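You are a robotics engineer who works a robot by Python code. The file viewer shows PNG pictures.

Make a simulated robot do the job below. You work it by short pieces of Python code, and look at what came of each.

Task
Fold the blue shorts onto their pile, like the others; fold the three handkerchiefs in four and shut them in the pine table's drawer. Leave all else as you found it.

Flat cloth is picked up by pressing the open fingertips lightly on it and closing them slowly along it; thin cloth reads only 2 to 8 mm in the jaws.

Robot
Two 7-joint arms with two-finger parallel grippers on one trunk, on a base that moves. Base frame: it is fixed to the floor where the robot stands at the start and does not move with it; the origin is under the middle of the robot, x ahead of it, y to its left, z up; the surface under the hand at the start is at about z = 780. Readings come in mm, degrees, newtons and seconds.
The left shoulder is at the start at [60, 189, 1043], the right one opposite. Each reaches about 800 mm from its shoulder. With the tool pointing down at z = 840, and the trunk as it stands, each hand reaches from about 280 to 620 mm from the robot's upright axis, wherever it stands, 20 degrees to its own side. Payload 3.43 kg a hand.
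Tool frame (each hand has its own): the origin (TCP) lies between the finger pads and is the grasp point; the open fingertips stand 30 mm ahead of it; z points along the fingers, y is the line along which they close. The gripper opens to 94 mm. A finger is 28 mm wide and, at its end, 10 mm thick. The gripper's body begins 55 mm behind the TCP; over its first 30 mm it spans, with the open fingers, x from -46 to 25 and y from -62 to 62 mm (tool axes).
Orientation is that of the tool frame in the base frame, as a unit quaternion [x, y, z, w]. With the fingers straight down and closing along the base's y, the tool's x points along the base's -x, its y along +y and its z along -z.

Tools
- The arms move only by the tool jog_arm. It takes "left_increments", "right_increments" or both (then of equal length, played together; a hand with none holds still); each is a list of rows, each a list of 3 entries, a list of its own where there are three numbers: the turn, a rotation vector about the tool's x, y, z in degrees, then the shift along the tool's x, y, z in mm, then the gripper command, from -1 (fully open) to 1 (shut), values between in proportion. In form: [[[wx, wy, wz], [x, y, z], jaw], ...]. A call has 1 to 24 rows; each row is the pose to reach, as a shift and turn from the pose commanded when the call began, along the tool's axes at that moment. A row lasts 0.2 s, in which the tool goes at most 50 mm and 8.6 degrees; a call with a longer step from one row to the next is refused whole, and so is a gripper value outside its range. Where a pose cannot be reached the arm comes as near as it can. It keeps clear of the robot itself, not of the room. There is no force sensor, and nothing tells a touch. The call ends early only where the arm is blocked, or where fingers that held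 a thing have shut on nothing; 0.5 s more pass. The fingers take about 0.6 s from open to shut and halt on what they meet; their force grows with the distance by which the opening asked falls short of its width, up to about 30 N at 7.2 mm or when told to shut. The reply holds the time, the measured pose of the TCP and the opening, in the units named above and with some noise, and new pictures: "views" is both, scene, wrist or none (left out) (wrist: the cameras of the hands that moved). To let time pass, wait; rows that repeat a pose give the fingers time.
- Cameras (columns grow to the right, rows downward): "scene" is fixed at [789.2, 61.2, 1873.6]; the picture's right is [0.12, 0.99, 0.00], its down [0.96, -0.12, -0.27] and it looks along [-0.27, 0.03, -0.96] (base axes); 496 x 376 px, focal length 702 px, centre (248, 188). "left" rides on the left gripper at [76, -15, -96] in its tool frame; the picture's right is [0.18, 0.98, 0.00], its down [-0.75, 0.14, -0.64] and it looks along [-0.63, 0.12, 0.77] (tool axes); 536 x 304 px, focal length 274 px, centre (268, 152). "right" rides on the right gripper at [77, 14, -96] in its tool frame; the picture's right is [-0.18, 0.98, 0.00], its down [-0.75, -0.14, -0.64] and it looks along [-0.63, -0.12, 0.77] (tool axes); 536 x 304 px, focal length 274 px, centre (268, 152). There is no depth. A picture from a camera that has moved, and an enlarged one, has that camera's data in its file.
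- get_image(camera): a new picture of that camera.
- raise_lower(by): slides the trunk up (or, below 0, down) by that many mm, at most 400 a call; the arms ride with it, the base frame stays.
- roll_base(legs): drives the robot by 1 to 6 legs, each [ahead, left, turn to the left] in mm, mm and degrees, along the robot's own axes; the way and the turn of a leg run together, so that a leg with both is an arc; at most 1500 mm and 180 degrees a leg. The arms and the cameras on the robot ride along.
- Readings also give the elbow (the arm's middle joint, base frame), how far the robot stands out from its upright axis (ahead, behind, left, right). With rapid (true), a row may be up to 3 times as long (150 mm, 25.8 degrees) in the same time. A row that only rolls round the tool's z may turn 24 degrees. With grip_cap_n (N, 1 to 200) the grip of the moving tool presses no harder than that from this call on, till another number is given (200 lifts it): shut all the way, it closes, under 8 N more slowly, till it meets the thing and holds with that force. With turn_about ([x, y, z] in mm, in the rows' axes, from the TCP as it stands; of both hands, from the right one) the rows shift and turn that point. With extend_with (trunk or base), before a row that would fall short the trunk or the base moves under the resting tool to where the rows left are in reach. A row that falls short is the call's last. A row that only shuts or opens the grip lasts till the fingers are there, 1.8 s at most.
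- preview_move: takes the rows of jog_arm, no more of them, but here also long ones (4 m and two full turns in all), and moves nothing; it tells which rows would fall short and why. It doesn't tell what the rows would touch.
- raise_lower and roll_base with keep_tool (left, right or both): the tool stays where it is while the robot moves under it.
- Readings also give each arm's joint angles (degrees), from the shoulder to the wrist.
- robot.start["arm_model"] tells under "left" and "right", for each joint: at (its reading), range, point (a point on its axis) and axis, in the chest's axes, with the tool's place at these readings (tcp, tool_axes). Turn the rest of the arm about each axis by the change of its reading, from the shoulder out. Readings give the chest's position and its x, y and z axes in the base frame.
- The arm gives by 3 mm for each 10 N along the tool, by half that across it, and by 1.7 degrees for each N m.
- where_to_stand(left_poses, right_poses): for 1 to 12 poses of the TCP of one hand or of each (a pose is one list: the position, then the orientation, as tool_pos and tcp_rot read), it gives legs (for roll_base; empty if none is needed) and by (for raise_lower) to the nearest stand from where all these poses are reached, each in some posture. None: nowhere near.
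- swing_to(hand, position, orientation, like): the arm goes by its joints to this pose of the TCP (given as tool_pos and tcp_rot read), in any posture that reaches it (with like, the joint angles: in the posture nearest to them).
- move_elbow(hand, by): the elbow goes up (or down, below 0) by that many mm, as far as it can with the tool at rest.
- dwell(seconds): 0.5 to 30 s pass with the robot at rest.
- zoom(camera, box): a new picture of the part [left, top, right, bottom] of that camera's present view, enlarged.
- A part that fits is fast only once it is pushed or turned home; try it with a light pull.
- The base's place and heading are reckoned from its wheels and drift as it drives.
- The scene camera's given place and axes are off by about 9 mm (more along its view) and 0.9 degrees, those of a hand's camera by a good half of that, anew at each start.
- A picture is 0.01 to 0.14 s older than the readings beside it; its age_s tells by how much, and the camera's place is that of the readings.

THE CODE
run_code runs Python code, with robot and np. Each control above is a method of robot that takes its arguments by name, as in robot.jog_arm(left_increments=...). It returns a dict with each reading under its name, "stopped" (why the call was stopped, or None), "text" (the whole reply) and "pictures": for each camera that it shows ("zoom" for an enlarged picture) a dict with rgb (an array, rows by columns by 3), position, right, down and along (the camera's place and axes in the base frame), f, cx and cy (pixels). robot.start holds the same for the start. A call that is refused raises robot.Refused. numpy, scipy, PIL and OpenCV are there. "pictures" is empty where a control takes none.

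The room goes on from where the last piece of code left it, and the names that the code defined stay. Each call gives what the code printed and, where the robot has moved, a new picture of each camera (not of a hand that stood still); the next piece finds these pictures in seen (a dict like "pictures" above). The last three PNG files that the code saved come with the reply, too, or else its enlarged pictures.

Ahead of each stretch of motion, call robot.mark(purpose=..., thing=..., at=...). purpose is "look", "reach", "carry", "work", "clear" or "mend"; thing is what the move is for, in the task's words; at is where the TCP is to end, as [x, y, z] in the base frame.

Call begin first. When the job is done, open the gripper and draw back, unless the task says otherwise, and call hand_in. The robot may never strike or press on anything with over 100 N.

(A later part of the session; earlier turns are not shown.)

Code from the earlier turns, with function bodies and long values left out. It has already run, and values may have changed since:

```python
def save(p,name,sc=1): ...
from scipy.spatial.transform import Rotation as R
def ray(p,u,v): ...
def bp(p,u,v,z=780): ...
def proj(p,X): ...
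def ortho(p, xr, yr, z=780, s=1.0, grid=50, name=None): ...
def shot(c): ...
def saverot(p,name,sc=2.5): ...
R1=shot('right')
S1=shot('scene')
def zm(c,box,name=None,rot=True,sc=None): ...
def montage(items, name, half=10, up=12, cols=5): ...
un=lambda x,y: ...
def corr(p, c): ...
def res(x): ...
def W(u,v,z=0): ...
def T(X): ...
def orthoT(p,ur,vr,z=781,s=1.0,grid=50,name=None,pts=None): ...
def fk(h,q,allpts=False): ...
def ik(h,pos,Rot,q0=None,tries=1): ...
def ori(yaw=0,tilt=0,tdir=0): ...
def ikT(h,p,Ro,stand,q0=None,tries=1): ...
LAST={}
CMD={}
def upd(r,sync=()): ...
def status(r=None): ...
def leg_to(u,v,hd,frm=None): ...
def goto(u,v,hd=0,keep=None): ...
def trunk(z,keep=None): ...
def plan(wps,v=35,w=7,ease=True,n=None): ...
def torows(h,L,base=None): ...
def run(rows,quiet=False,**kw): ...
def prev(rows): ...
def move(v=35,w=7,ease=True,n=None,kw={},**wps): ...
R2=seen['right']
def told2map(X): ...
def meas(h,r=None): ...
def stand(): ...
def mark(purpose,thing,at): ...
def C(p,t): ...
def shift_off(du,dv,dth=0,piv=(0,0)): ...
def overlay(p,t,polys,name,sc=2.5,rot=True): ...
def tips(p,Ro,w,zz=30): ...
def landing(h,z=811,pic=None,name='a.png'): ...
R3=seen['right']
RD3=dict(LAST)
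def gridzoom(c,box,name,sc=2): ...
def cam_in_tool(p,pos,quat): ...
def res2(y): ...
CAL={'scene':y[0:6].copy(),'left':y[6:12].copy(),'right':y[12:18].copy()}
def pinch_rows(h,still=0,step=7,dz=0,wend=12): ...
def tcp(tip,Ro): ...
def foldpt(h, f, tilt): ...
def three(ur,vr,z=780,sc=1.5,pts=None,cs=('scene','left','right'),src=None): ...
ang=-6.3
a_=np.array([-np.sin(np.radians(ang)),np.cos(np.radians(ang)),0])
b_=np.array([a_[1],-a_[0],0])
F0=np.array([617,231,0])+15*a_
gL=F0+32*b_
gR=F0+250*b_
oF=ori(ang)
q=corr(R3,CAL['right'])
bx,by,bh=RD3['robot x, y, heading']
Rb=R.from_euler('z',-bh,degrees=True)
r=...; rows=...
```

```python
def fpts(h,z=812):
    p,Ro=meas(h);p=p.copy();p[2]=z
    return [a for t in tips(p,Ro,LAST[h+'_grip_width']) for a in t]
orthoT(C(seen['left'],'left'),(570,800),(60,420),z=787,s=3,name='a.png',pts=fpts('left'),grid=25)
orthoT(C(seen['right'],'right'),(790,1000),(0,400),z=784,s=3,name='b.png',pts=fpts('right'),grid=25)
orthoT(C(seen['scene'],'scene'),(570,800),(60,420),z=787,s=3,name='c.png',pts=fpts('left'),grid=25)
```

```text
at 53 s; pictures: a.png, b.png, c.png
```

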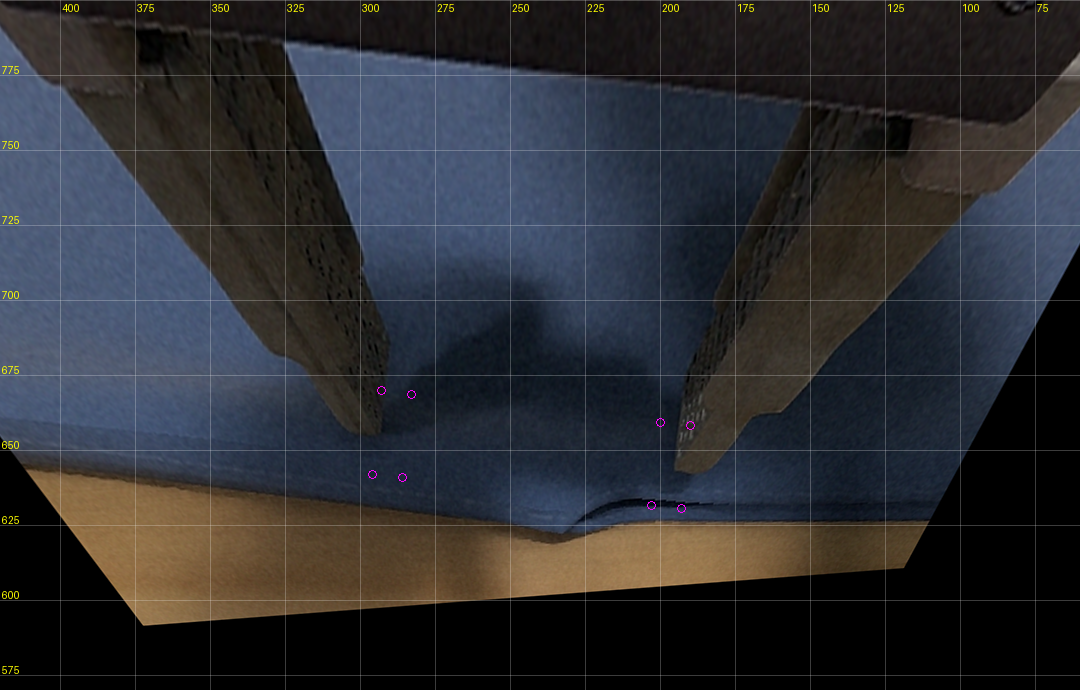

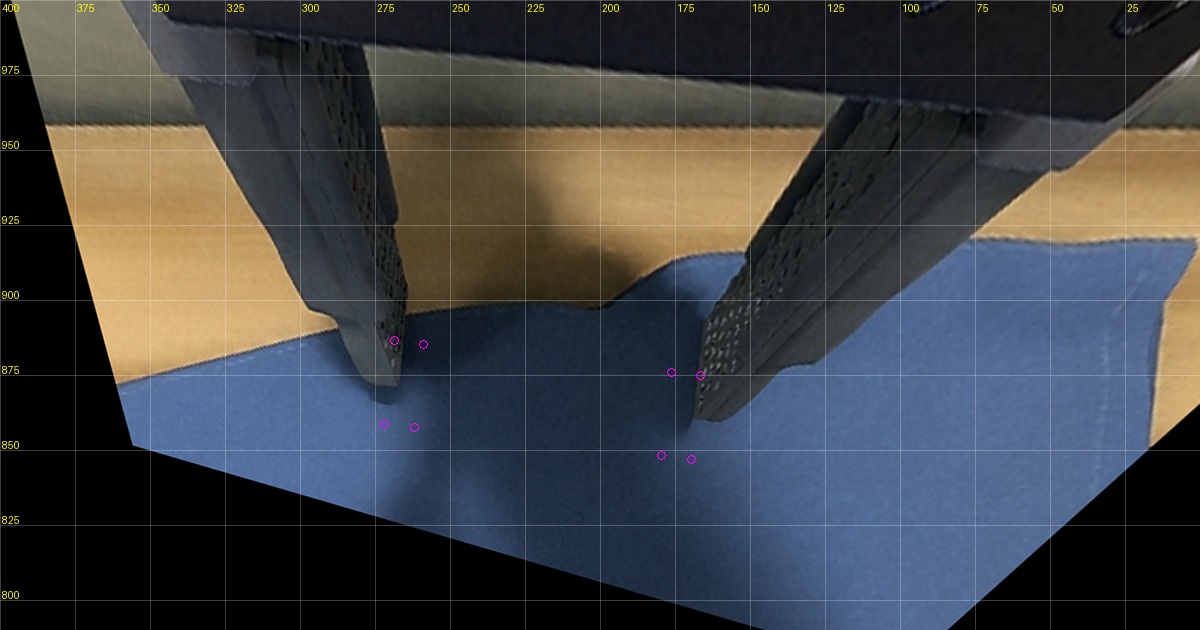

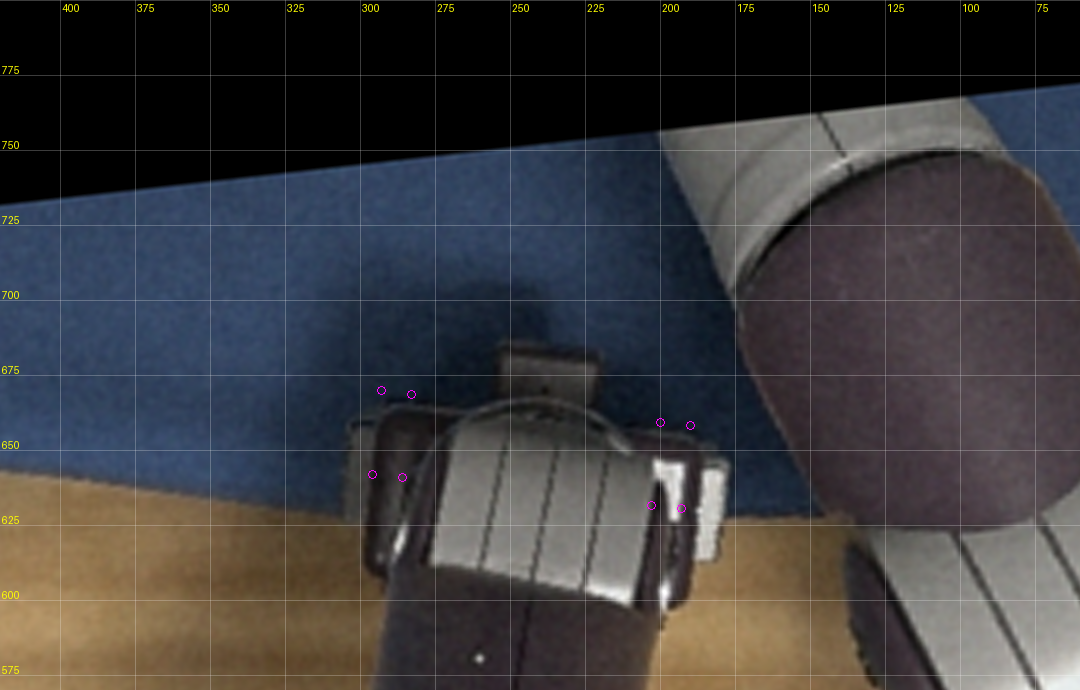

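```python
gL=gL+4*b_
mark('reach','blue shorts',gR+[0,0,810])
r=move(v=[14,6],left=[(gL+[0,0,819],),(gL+[0,0,810.5],)],right=[(gR+[0,0,819],),(gR+[0,0,810.5],)])
```

```text
t 54.1 stand [ 240.1  126.1   23.9 1112.7]
left [653.8 242.1 814.3] err [-0.6  0.1  3.8] rot err 0.5 w 83.6 q [-34.9  52.3  13.6  86.5  -0.9  27.3   5.5]
right [867.2 219.1 813.8] err [0.1 0.7 3.3] rot err 0.4 w 82.9 q [-2.1 71.6  8.  48.  -0.4 52.  32.7]
at 54 s; pictures: scene, right, left
```

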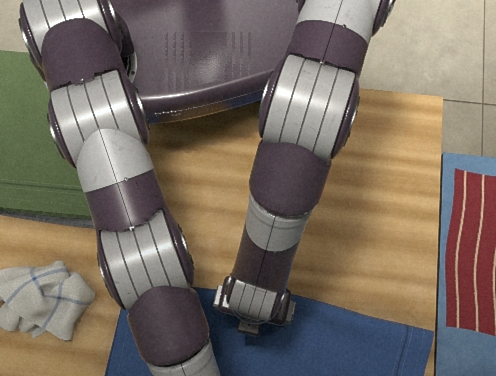

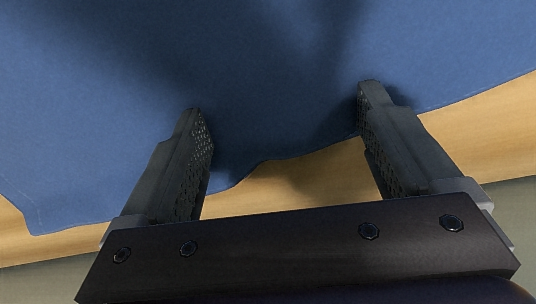

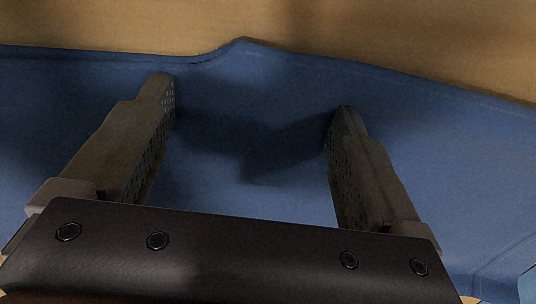

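```python
r=run({'left':pinch_rows('left',0,step=7,dz=.5,wend=14),'right':pinch_rows('right',0,step=7,dz=.5,wend=14)})
z=zm('left',(180,10,340,130),'a.png',sc=2);z=zm('right',(190,60,370,220),'b.png',sc=2)
```

```text
t 59.6 stand [ 240.1  126.1   23.9 1112.5]
left [654.5 242.4 815.5] err [0.1 0.4 4.5] rot err 0.6 w 11.8 q [-34.9  52.1  13.6  86.4  -0.9  27.4   5.5]
right [867.2 220.  816.6] err [0.1 1.5 5.6] rot err 0.3 w 10.4 q [-1.9 71.7  7.7 47.7  0.2 52.8 32.1]
at 60 s; pictures: scene, right, left, a.png, b.png
```

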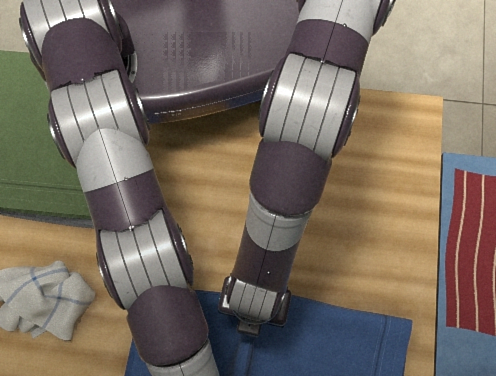

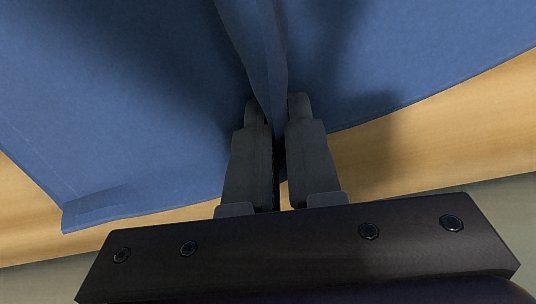

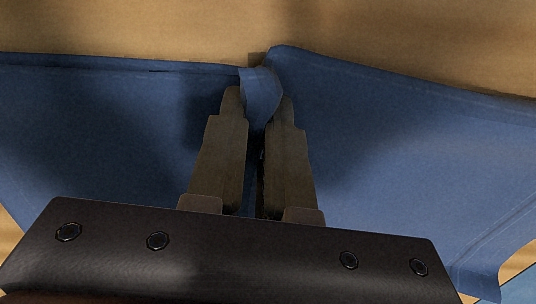

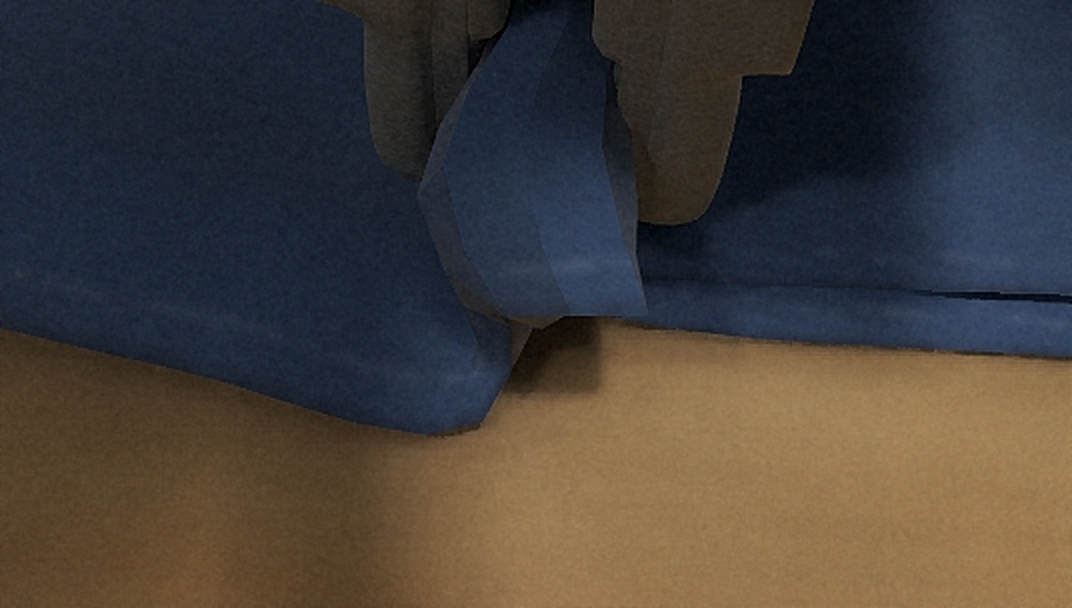

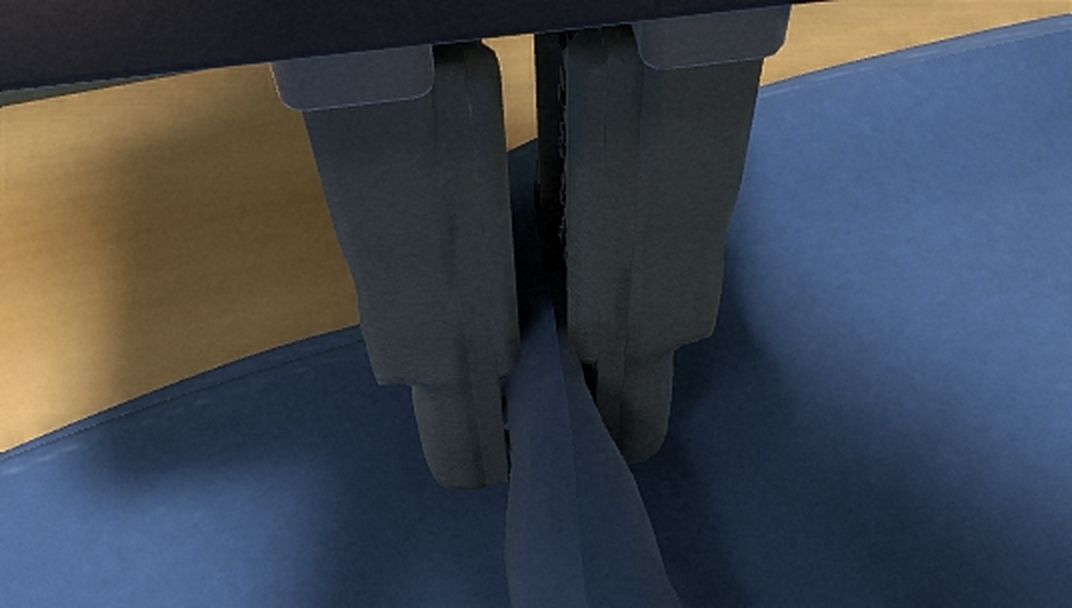

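```python
st=(-140,-162,0,1412)
for tip,tl in[((575,0,1075),25),((480,0,975),35),((400,0,900),48),((312,0,828),60),((250,0,850),60)]:
    Ro=ori(-89,tl)
    print(tip,[(ikT(h,tcp(np.array(tip)+[0,v,0],Ro),Ro,st,[0,70,5,70,0,0,-90])) for h,v in(('left',-53),('right',-271))])
mark('carry','blue shorts',gR+[0,0,1112])
r=trunk(1412)
```

```text
(575, 0, 1075) [(array([ -8.1,  85.6,  -5.2,  45.3,  -6.8,  29.8, -75.7]), np.float64(0.005361483154878645)), (array([ -9.4,  87.4, -12.3,  53.8, 164. , -25.9, -68.1]), np.float64(11.88937613186844))]
(480, 0, 975) [(array([-10.6,  78.7,   9.5,  73.8,  20.3, -17.6, -99.6]), np.float64(0.0038036197149672636)), (array([-10.7,  61.2,  61.7,  23.5,  81.6,  -6.2,  16.2]), np.float64(0.012178904090647322))]
(400, 0, 900) [(array([-14.6,  87.8,  23.4,  71.8,  14. , -50.9, -88. ]), np.float64(0.002615287913927843)), (array([-14.8,  84.1,  32. ,  65.1,  14.6, -49. ,  89.3]), np.float64(0.007325687534187415))]
(312, 0, 828) [(array([-23. , 111. ,  25.5,  56.8,  20.8, -72.3, -83.5]), np.float64(0.0036880730807136997)), (array([-23.2, 107.2,  36. ,  47.3,  21.3, -69.6,  93.3]), np.float64(0.006790222501001611))]
(250, 0, 850) [(array([-32.4, 105. ,  34.7,  64.8,  28. , -81.3, -75.9]), np.float64(0.004230469691208804)), (array([-32.6,  98.9,  50.4,  50.6,  28.6, -77.1,  99.8]), np.float64(0.008194838970703068))]
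t 64.6 stand [ 240.1  126.1   23.9 1409.4]
left [ 655.1  242.1 1109.5] err [0. 0. 0.] rot err 0.0 w 8.1 q [-35.   52.9  12.5  87.2  -0.7  27.3   5.5]
right [ 867.8  219.4 1110.4] err [0. 0. 0.] rot err 0.0 w 8.9 q [-2.  71.9  6.6 49.3  0.1 52.1 32.2]
at 65 s; pictures: scene, right, left
```

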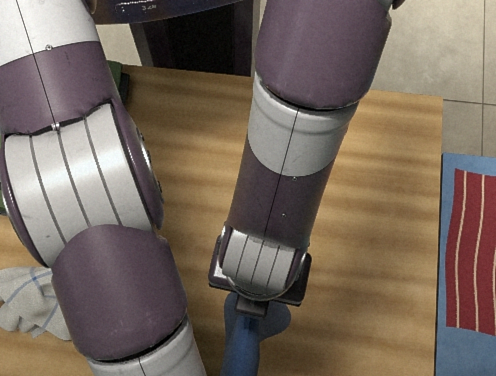

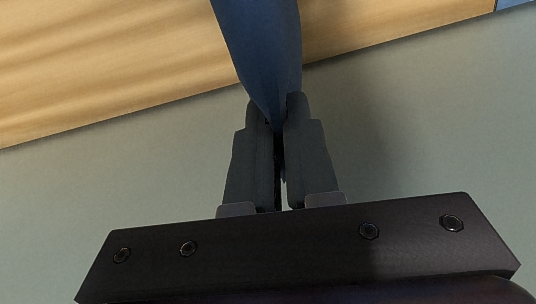

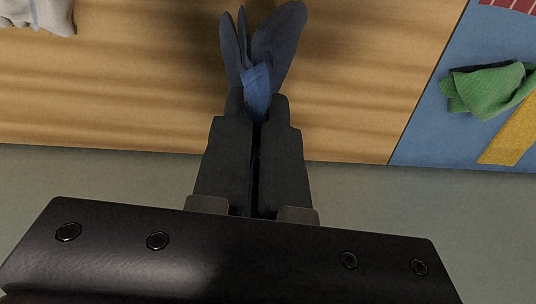

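```python
status()
z=zm('left',(170,0,350,130),'a.png',sc=2)
def tri(obsl):
    A=np.zeros((3,3));b=np.zeros(3)
    for q,uv in obsl:
        o,d=ray(q,*uv);d=d/np.linalg.norm(d);M=np.eye(3)-np.outer(d,d);A+=M;b+=M@o
    X=np.linalg.solve(A,b);return T(X),[np.round(proj(q,X)[0]-uv,1) for q,uv in obsl]
# green near-left corner in S1 and R2
montage([('S1',S1,(121,63)),('R2',R2,(91,118)),('S1',S1,(104,216)),('R1',R1,(246.5,87))],'b.png',half=15,up=9,cols=4)
print(tri([(C(S1,'scene'),(120.5,64)),(C(R2,'right'),(90,119))]))
print(tri([(C(S1,'scene'),(103,216.5)),(corr(R1,CAL['right']),(246.3,86.5))]))
```

```text
t 64.6 stand [ 240.1  126.1   23.9 1409.4]
left [ 655.1  242.1 1109.5] err [0. 0. 0.] rot err 0.0 w 8.1 q [-35.   52.9  12.5  87.2  -0.7  27.3   5.5]
right [ 867.8  219.4 1110.4] err [0. 0. 0.] rot err 0.0 w 8.9 q [-2.  71.9  6.6 49.3  0.1 52.1 32.2]
(array([274. , -25.8, 806. ]), [array([-0.5, -0.5]), array([1.2, 0.1])])
(array([537. , -13. , 807.1]), [array([-1.9,  0.1]), array([ 1.3, -0.3])])
at 67 s; pictures: a.png, b.png
```

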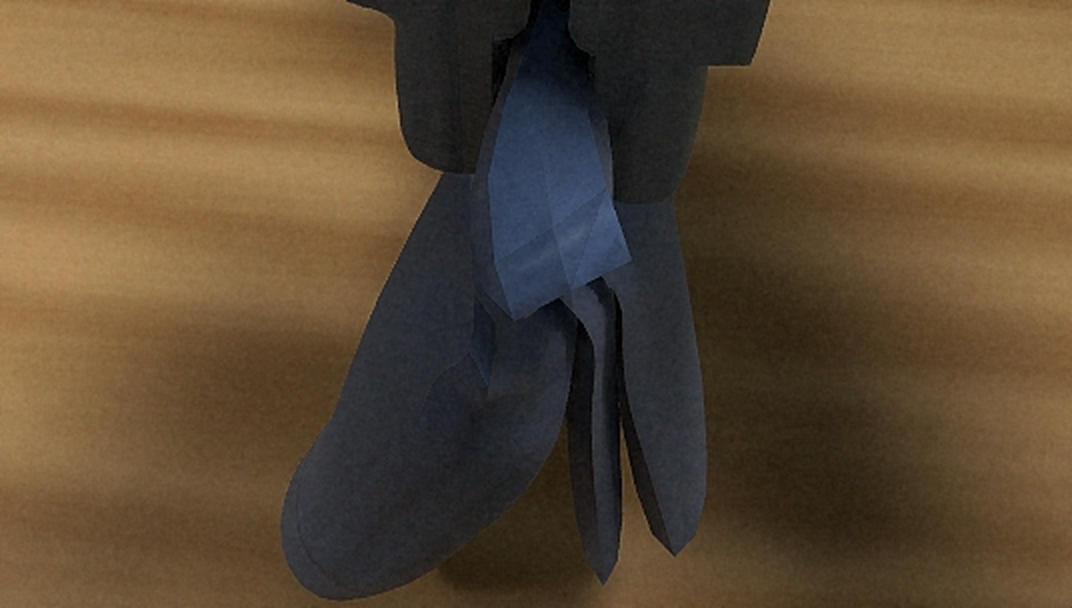

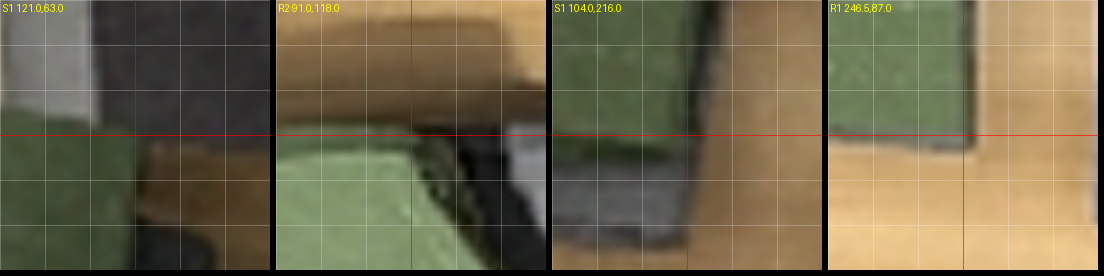

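```python
mark('carry','blue shorts',(486,-334,1110))
r=goto(-125,-165,0)
src=three((200,900),(-750,150),z=780,sc=1.4,src=seen)
```

```text
t 70.9 stand [-129.7 -161.     0.3 1409.4]
left [ 293.8 -220.4 1110.4] err [0. 0. 0.] rot err 0.0 w 8.1 q [-35.   52.7  12.5  87.4  -0.8  27.2   5.7]
right [ 480.4 -326.3 1111.3] err [0. 0. 0.] rot err 0.0 w 8.9 q [-2.  71.4  7.  49.9 -0.1 51.4 32.4]
at 71 s; pictures: scene, right, left, a.png, b.png, c.png
```

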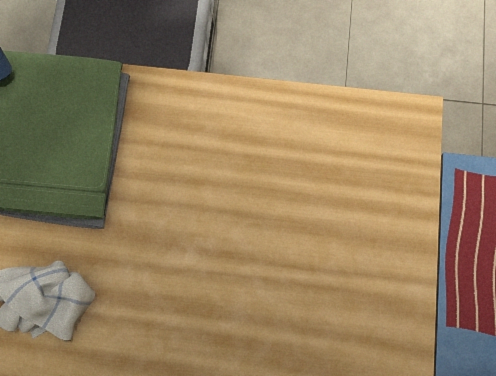

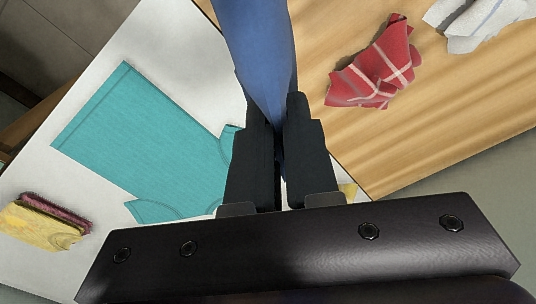

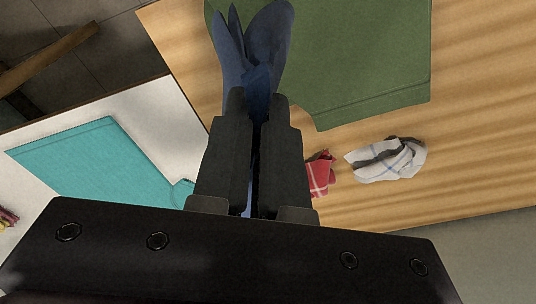

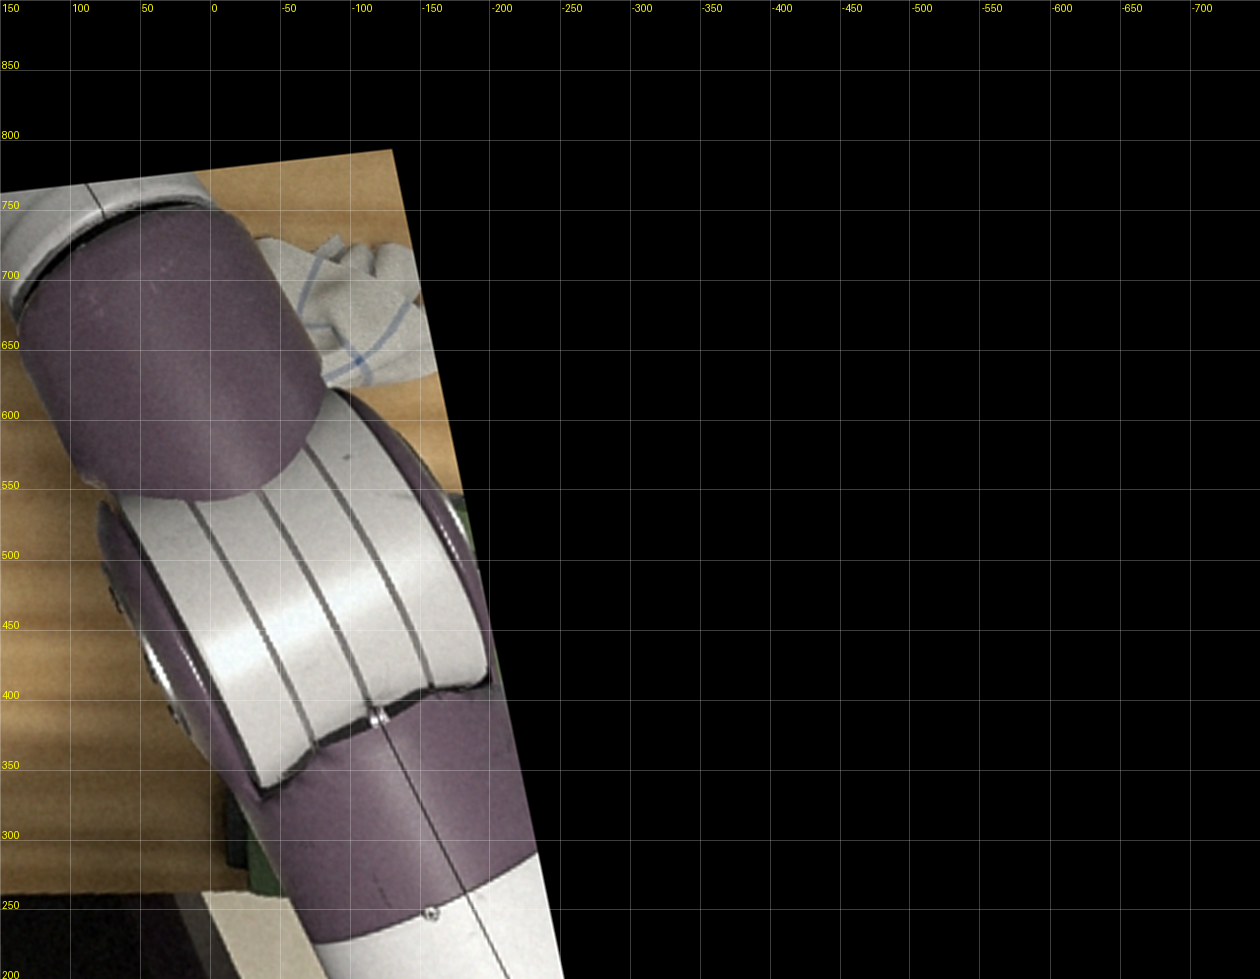

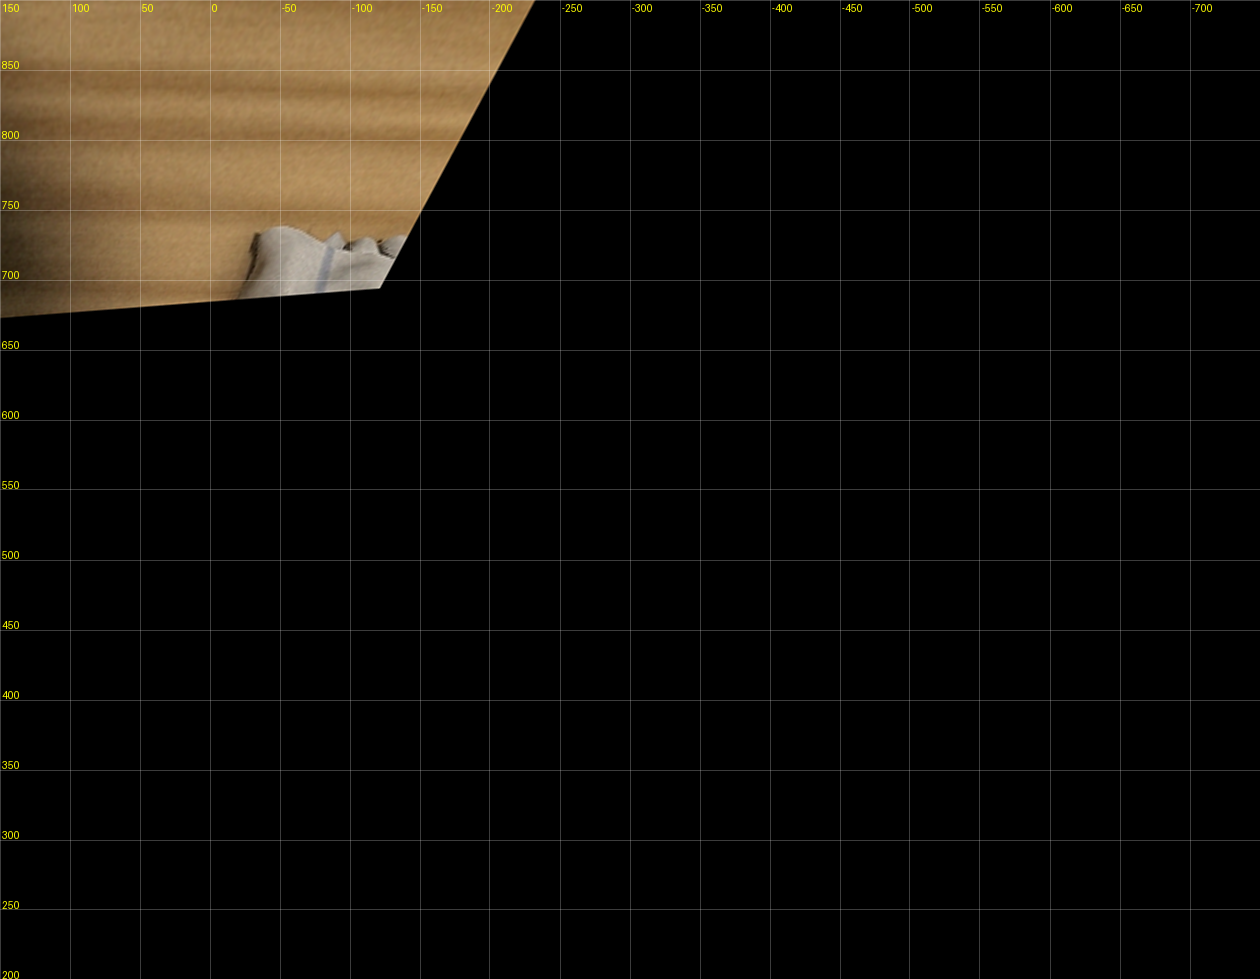

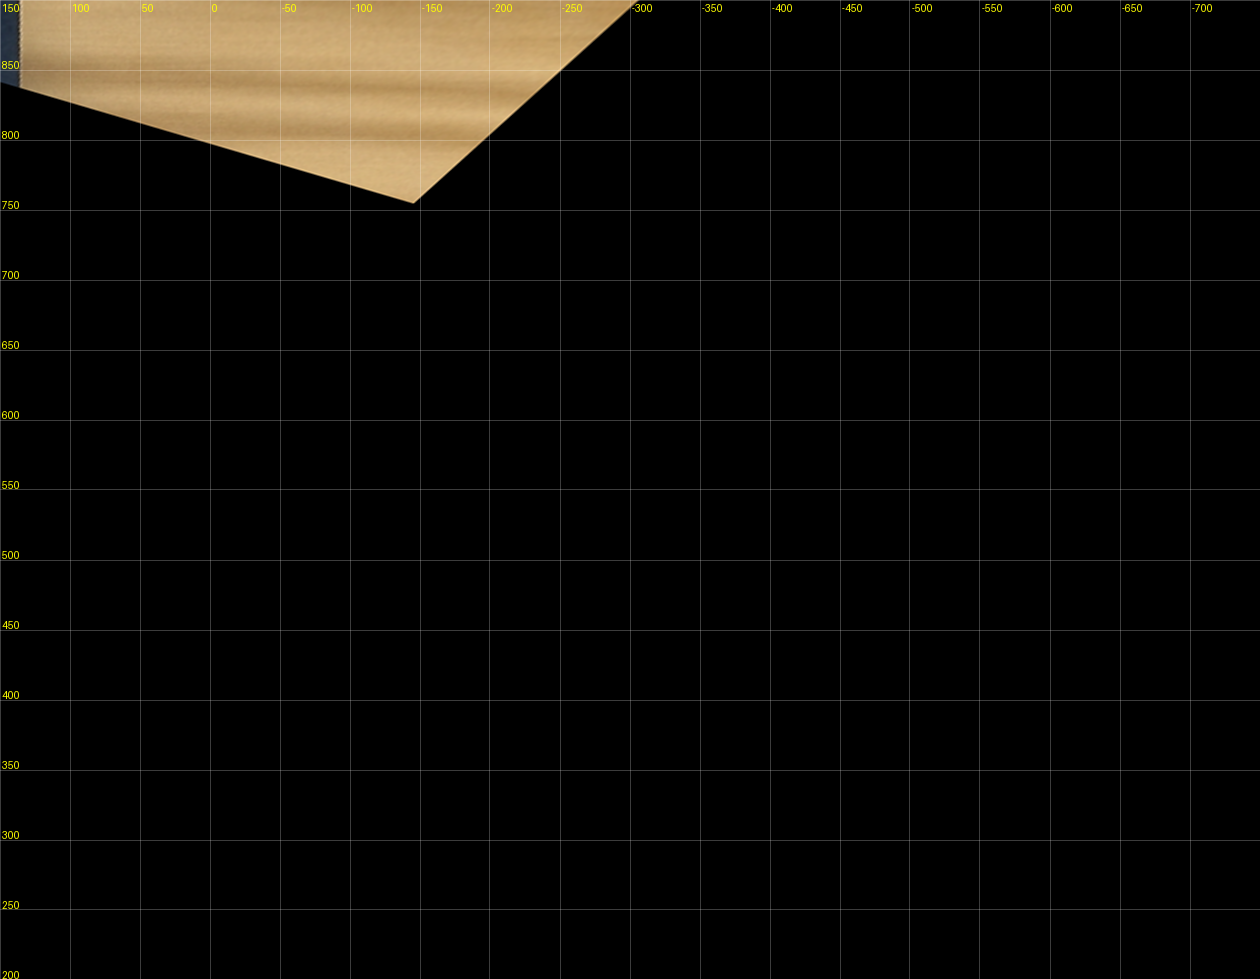

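```python
BG=shot('scene');L4=seen['left'];R4=seen['right']
ql=C(L4,'left');qr=C(R4,'right')
print('green far-left',T(bp(ql,430,100,806)),'green K',T(bp(ql,319,132,804)),'table corner',T(bp(ql,135,11,780)),'far right corner',T(bp(qr,371,202,780)))
orthoT(ql,(200,1000),(-900,200),z=780,s=1.2,name='a.png');orthoT(qr,(200,1000),(-1300,0),z=780,s=1.0,name='b.png')
z=zm('right',(0,170,130,270),'c.png',sc=2)
```

```text
green far-left [530.  -10.3 806. ] green K [ 537.3 -197.9  804. ] table corner [ 260.5 -400.8  780. ] far right corner [ 957.  -412.9  780. ]
at 74 s; pictures: a.png, b.png, c.png
```

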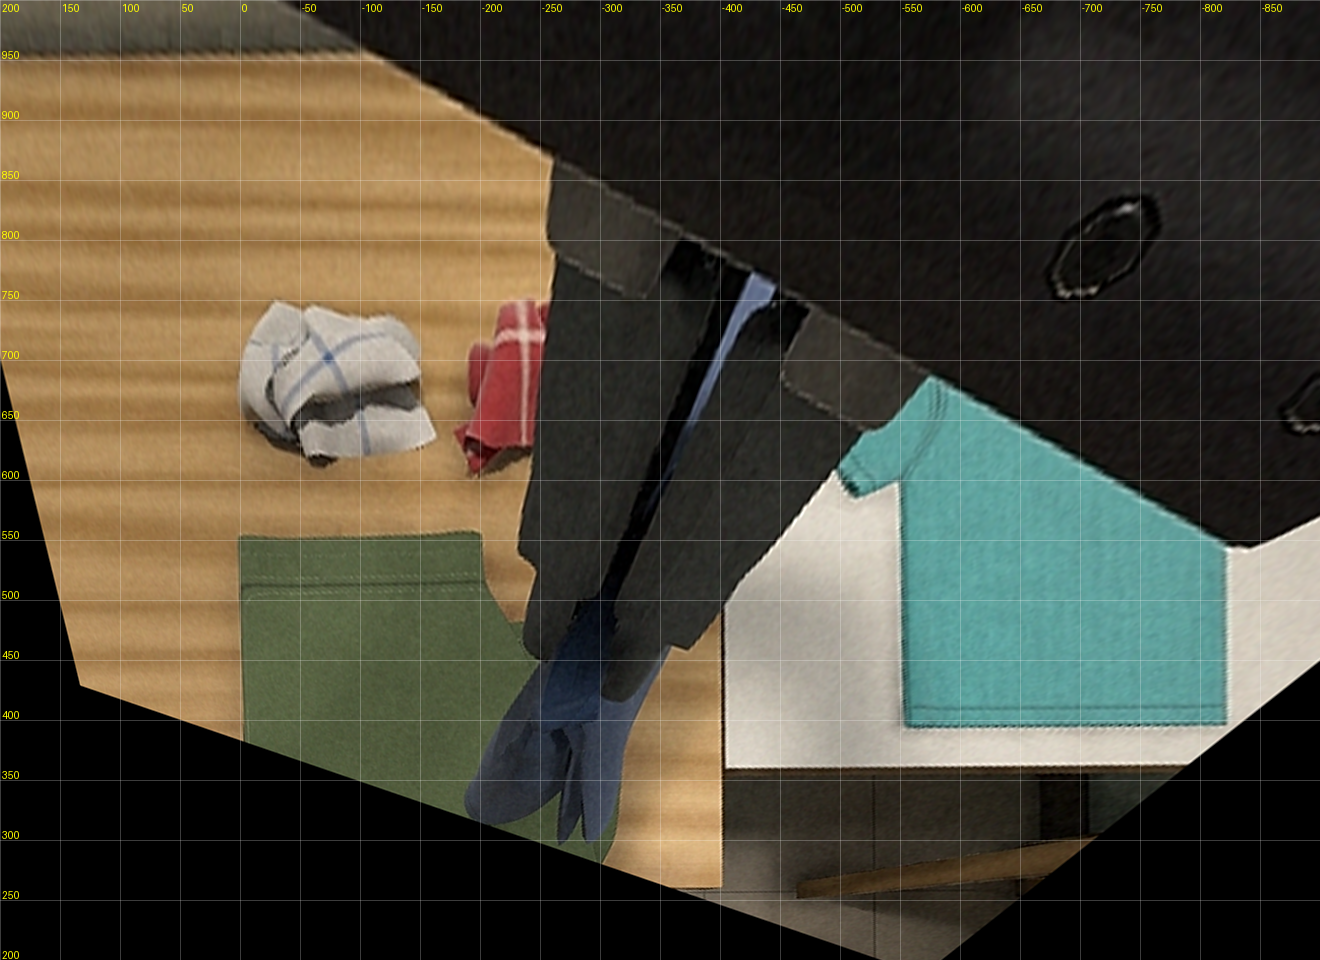

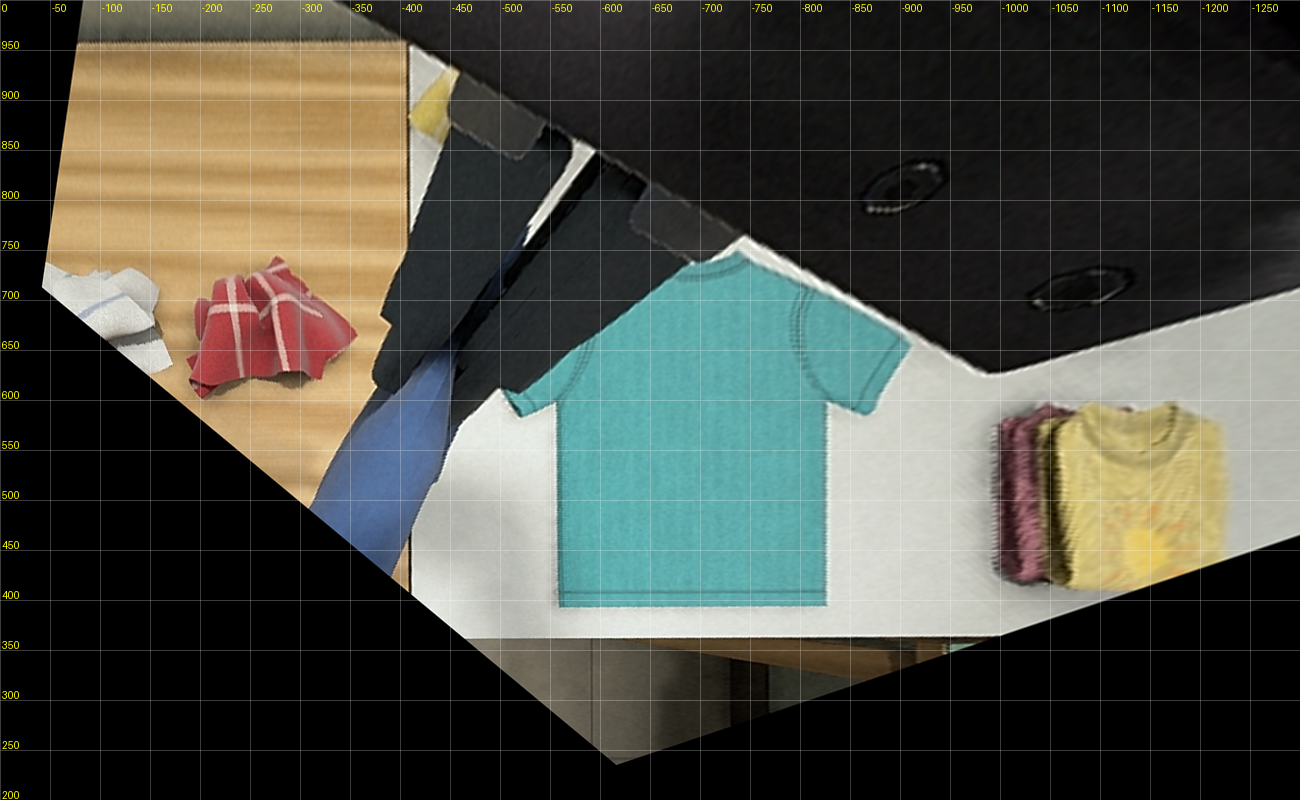

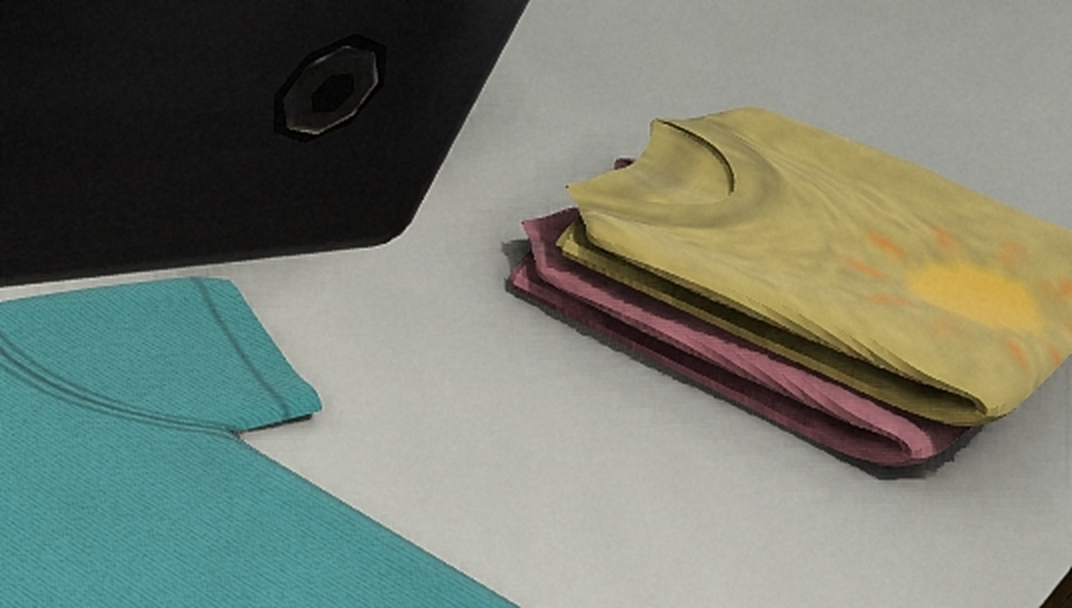

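```python
shift_off(3,-4)
pl=CMD['left'][0];pr=CMD['right'][0];DD=np.linalg.norm((pr-pl)[:2]);y0=np.degrees(np.arctan2((pr-pl)[1],(pr-pl)[0]));m0=(pl+pr)/2-[0,0,30];print(DD,y0,m0)
def pair(mid,yaw,tilt,D=None,w=None):
    D=D or DD;d=np.array([np.cos(np.radians(yaw)),np.sin(np.radians(yaw)),0]);Ro=ori(yaw,tilt,yaw+90)
    return (tcp(np.array(mid)-d*D/2,Ro),Ro,w),(tcp(np.array(mid)+d*D/2,Ro),Ro,w)
def pairs(L): return {'left':[a[0] for a in L],'right':[a[1] for a in L]}
VM=-17-36-DD/2;print(VM)
m1=np.array([562,VM+5,1074])
rows=plan(pairs([pair(m0+(m1-m0)*f,y0+(-89-y0)*f,25*f*f) for f in(.2,.4,.6,.8,1)]),v=22,w=5)
r=prev(rows)
mark('carry','blue shorts',rows['right'][-1][0])
if 'every row' in r['text']: r=run(rows)
```

```text
214.5759772201911 -29.587101878332234 [ 390.1 -277.3 1080.8]
-160.28798861009557
16 rows: right hand would fall short: row 4, 5, 6, 7 (row 4: joint 6 at its end (1 is at the shoulder); short by 9.0 mm and 4.0 degrees; another posture of the arm reaches the last pose; with extend_with the robot looks for a place from which the rows are in reach)
at 74 s; pictures: scene
```

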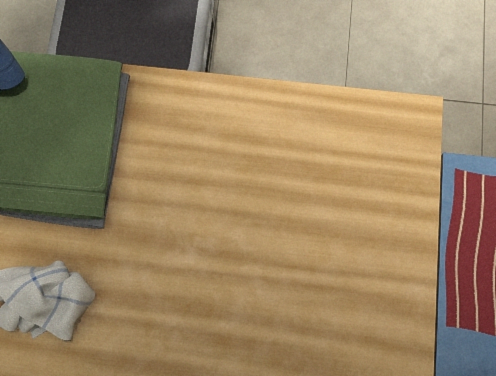

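```python
def mid_(f): return m0+(m1-m0)*np.array([f**1.8,f,f])
rows=plan(pairs([pair(mid_(f),y0+(-89-y0)*(1-(1-f)**1.4),25*f) for f in(.2,.4,.6,.8,1)]),v=22,w=5)
r=prev(rows)
mark('carry','blue shorts',rows['right'][-1][0])
if 'every row' in r['text']: r=run(rows)
```

```text
18 rows: every row is in reach
t 78.8 stand [-126.7 -164.9    0.3 1409.3]
left [ 549.   -46.8 1100.6] err [ 1.6  1.5 -0.6] rot err 0.1 w 7.8 q [ -8.4  75.2   0.5  59.5 -11.4  20.2 -71.1]
right [ 551.5 -261.8 1100.7] err [ 0.3  0.9 -0.5] rot err 0.2 w 8.5 q [ -9.1  71.1  11.2  50.7  -9.1  22.5 106.1]
at 79 s; pictures: scene, right, left
```

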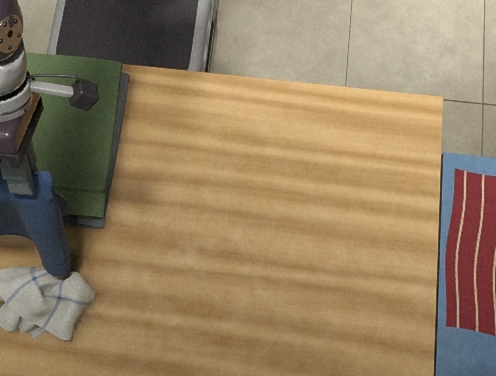

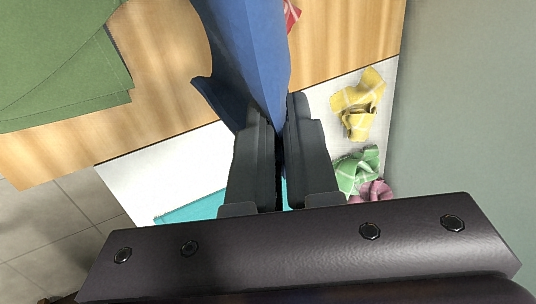

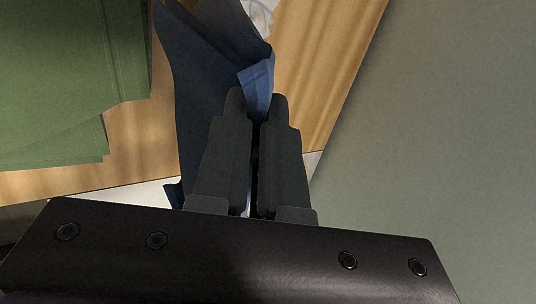

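```python
R5=seen['right']
z=zm('scene',(0,150,160,300),'a.png',sc=2);z=zm('left',(110,0,340,130),'b.png',sc=2);z5=zm('right',(290,55,430,215),'c.png',sc=2.4)
```

```text
at 80 s; pictures: a.png, b.png, c.png
```

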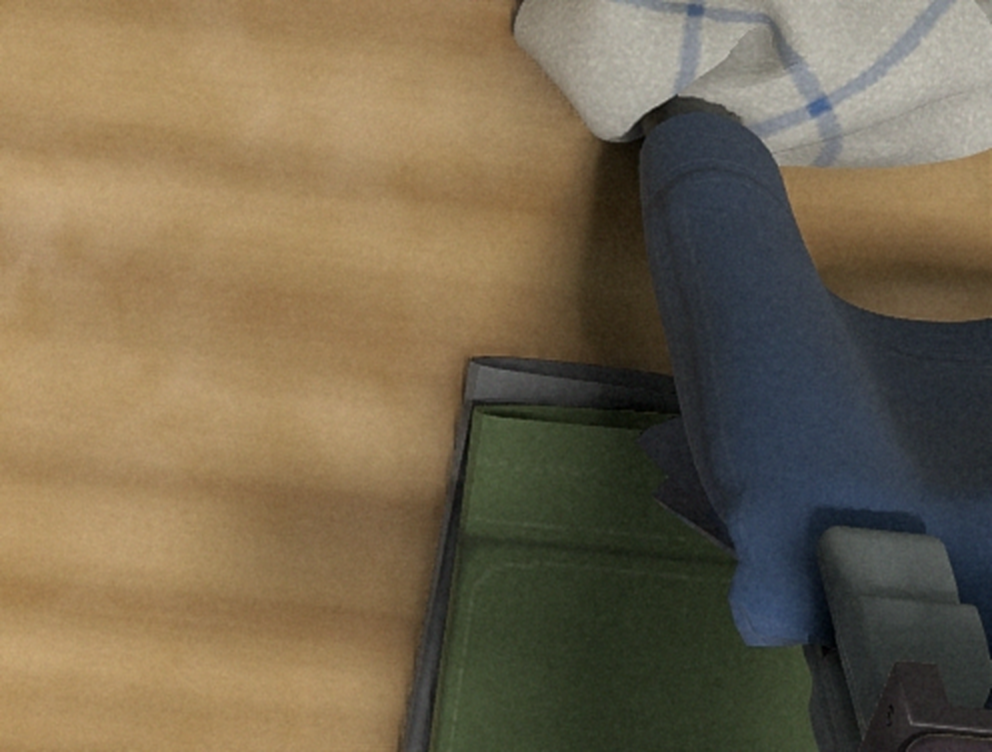

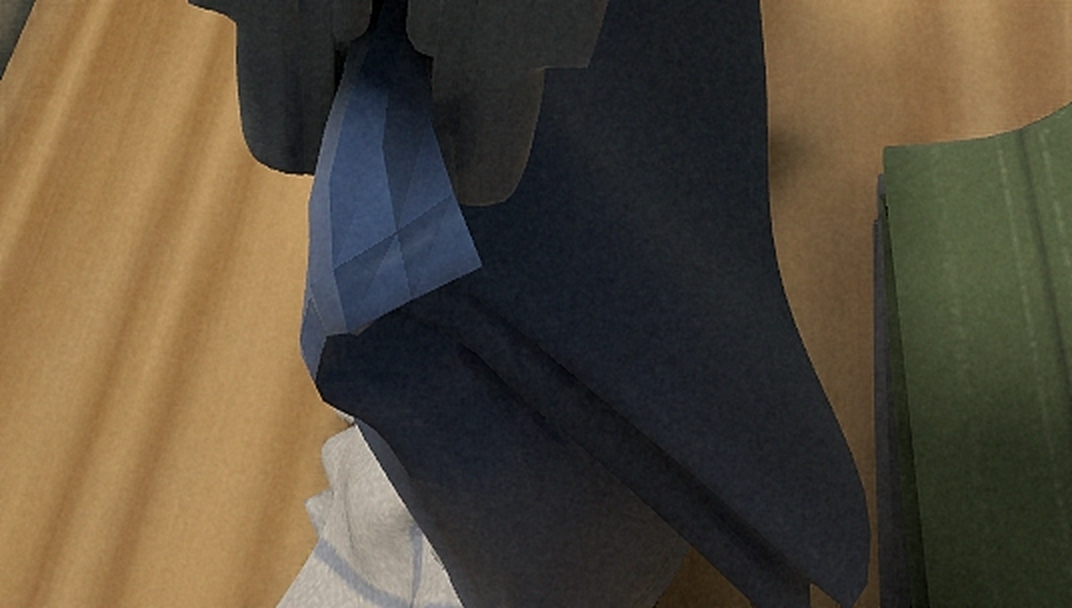

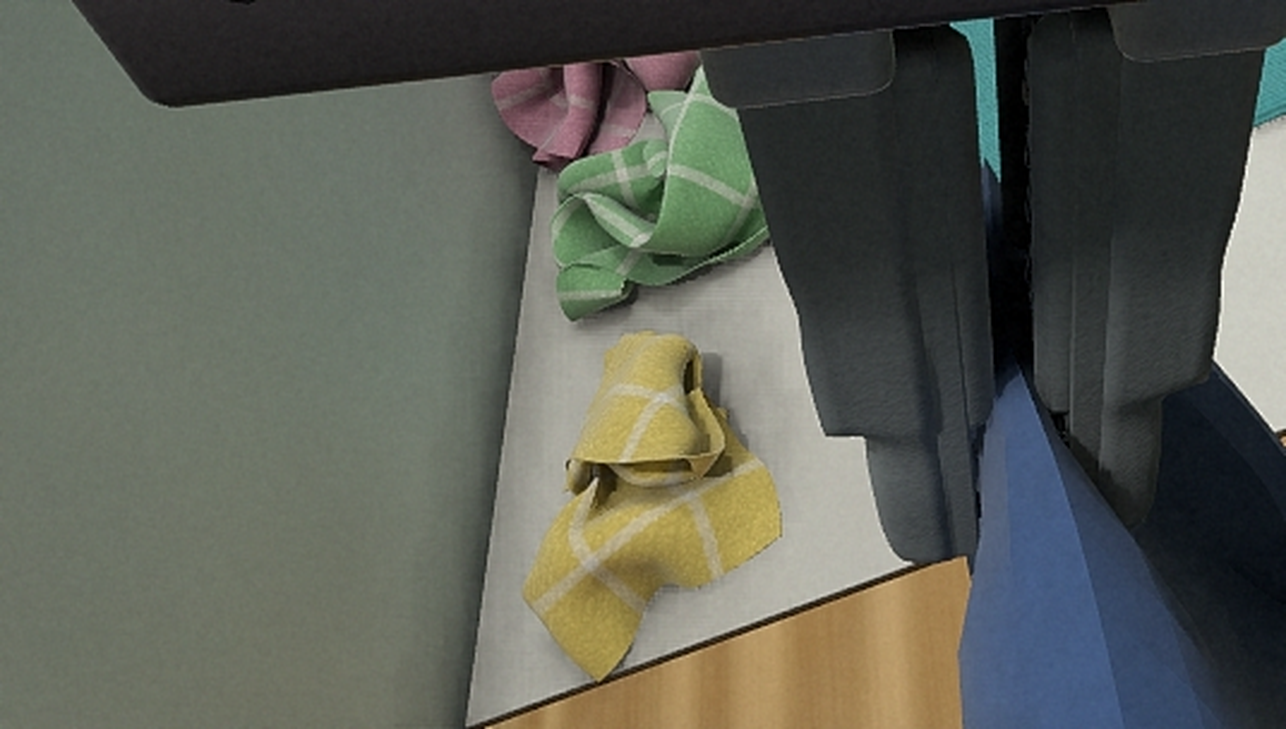

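```python
L=[pair((535,VM+4,1036),-89,28),pair((472,VM+3,968),-89,36),pair((400,VM+1.5,897),-89,47),pair((345,VM,850),-89,56),pair((316,VM,831),-89,60)]
rows=plan(pairs(L),v=[20,20,20,18,12],w=5)
r=prev(rows)
mark('carry','blue shorts',rows['right'][-1][0])
if 'every row' in r['text']: r=run(rows)
```

```text
22 rows: left hand would fall short: row 19, 20, 21, 22 (row 19: the arm would meet the robot's body; short by 6.0 mm and 1.0 degrees; another posture of the arm reaches the last pose; with extend_with the robot looks for a place from which the rows are in reach)
right hand would fall short: row 9, 10, 11, 12, 13, 14, 15, 16, 17, 18, 19, 20, 21, 22 (row 9: joint 4, 7 at its end (1 is at the shoulder); short by 12.0 mm and 2.0 degrees; another posture of the arm reaches the last pose; with extend_with the robot looks for a place from which the rows are in reach)
at 80 s; pictures: scene
```

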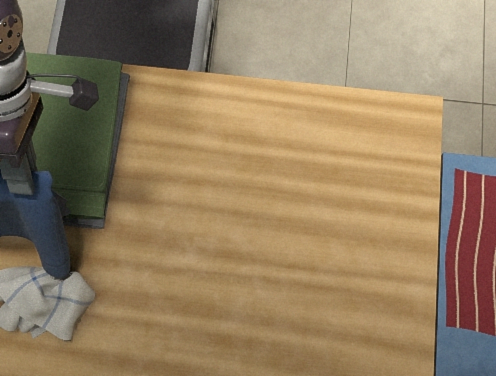

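```python
def shoulder(h,st=None):
    st=stand() if st is None else st
    return np.array([st[0],st[1],0])+R.from_euler('z',st[2],degrees=True).apply([60,189 if h=='left' else -189,0])
def pair2(mid,yaw,tilt,k=1.,D=None,w=None):
    D=D or DD;d=np.array([np.cos(np.radians(yaw)),np.sin(np.radians(yaw)),0]);out=[]
    for h,sg in(('left',-1),('right',1)):
        tip=np.array(mid)+sg*d*D/2;e=tip-shoulder(h);az=np.degrees(np.arctan2(e[1],e[0]))
        Ro=ori(yaw,tilt,(yaw+90)*(1-k)+az*k);out.append((tcp(tip,Ro),Ro,w))
    return out
for ft in(55,48,42):
    L=[pair2((535,VM+4,1036),-89,28,1),pair2((472,VM+3,968),-89,35,1),pair2((400,VM+1.5,897),-89,41,.7),pair2((345,VM,850),-89,ft-2,.2),pair2((314,VM,829),-89,ft,0)]
    rows=plan(pairs(L),v=[20,20,20,18,12],w=5);r=prev(rows)
```

```text
22 rows: every row is in reach
22 rows: every row is in reach
22 rows: every row is in reach
at 80 s; pictures: scene
```

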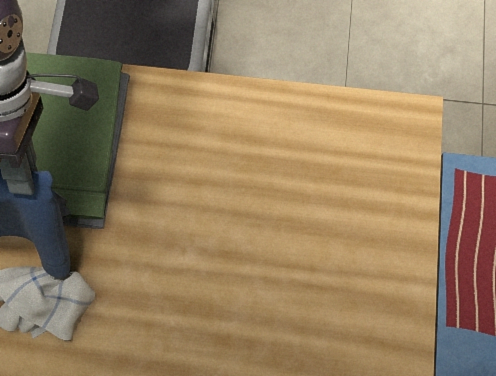

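```python
ft=55
L=[pair2((535,VM+4,1036),-89,28,1),pair2((472,VM+3,968),-89,35,1),pair2((400,VM+1.5,897),-89,41,.7),pair2((345,VM,850),-89,ft-2,.2),pair2((316,VM,831),-89,ft,0)]
rows=plan(pairs(L),v=[20,20,20,18,12],w=5)
mark('carry','blue shorts',rows['right'][-1][0]);r=run(rows)
```

```text
t 84.4 stand [-126.7 -164.9    0.3 1405.6]
left [290.8 -52.7 847.8] err [ 1.2  0.7 -0.4] rot err 0.5 w 7.8 q [-23.2  99.5  39.1  55.   20.5 -67.7 -83.8]
right [ 293.6 -267.   848.1] err [ 0.3  1.  -0.1] rot err 0.3 w 8.5 q [-22.8  99.2  39.5  54.7  19.4 -67.3  95.4]
at 84 s; pictures: scene, right, left
```

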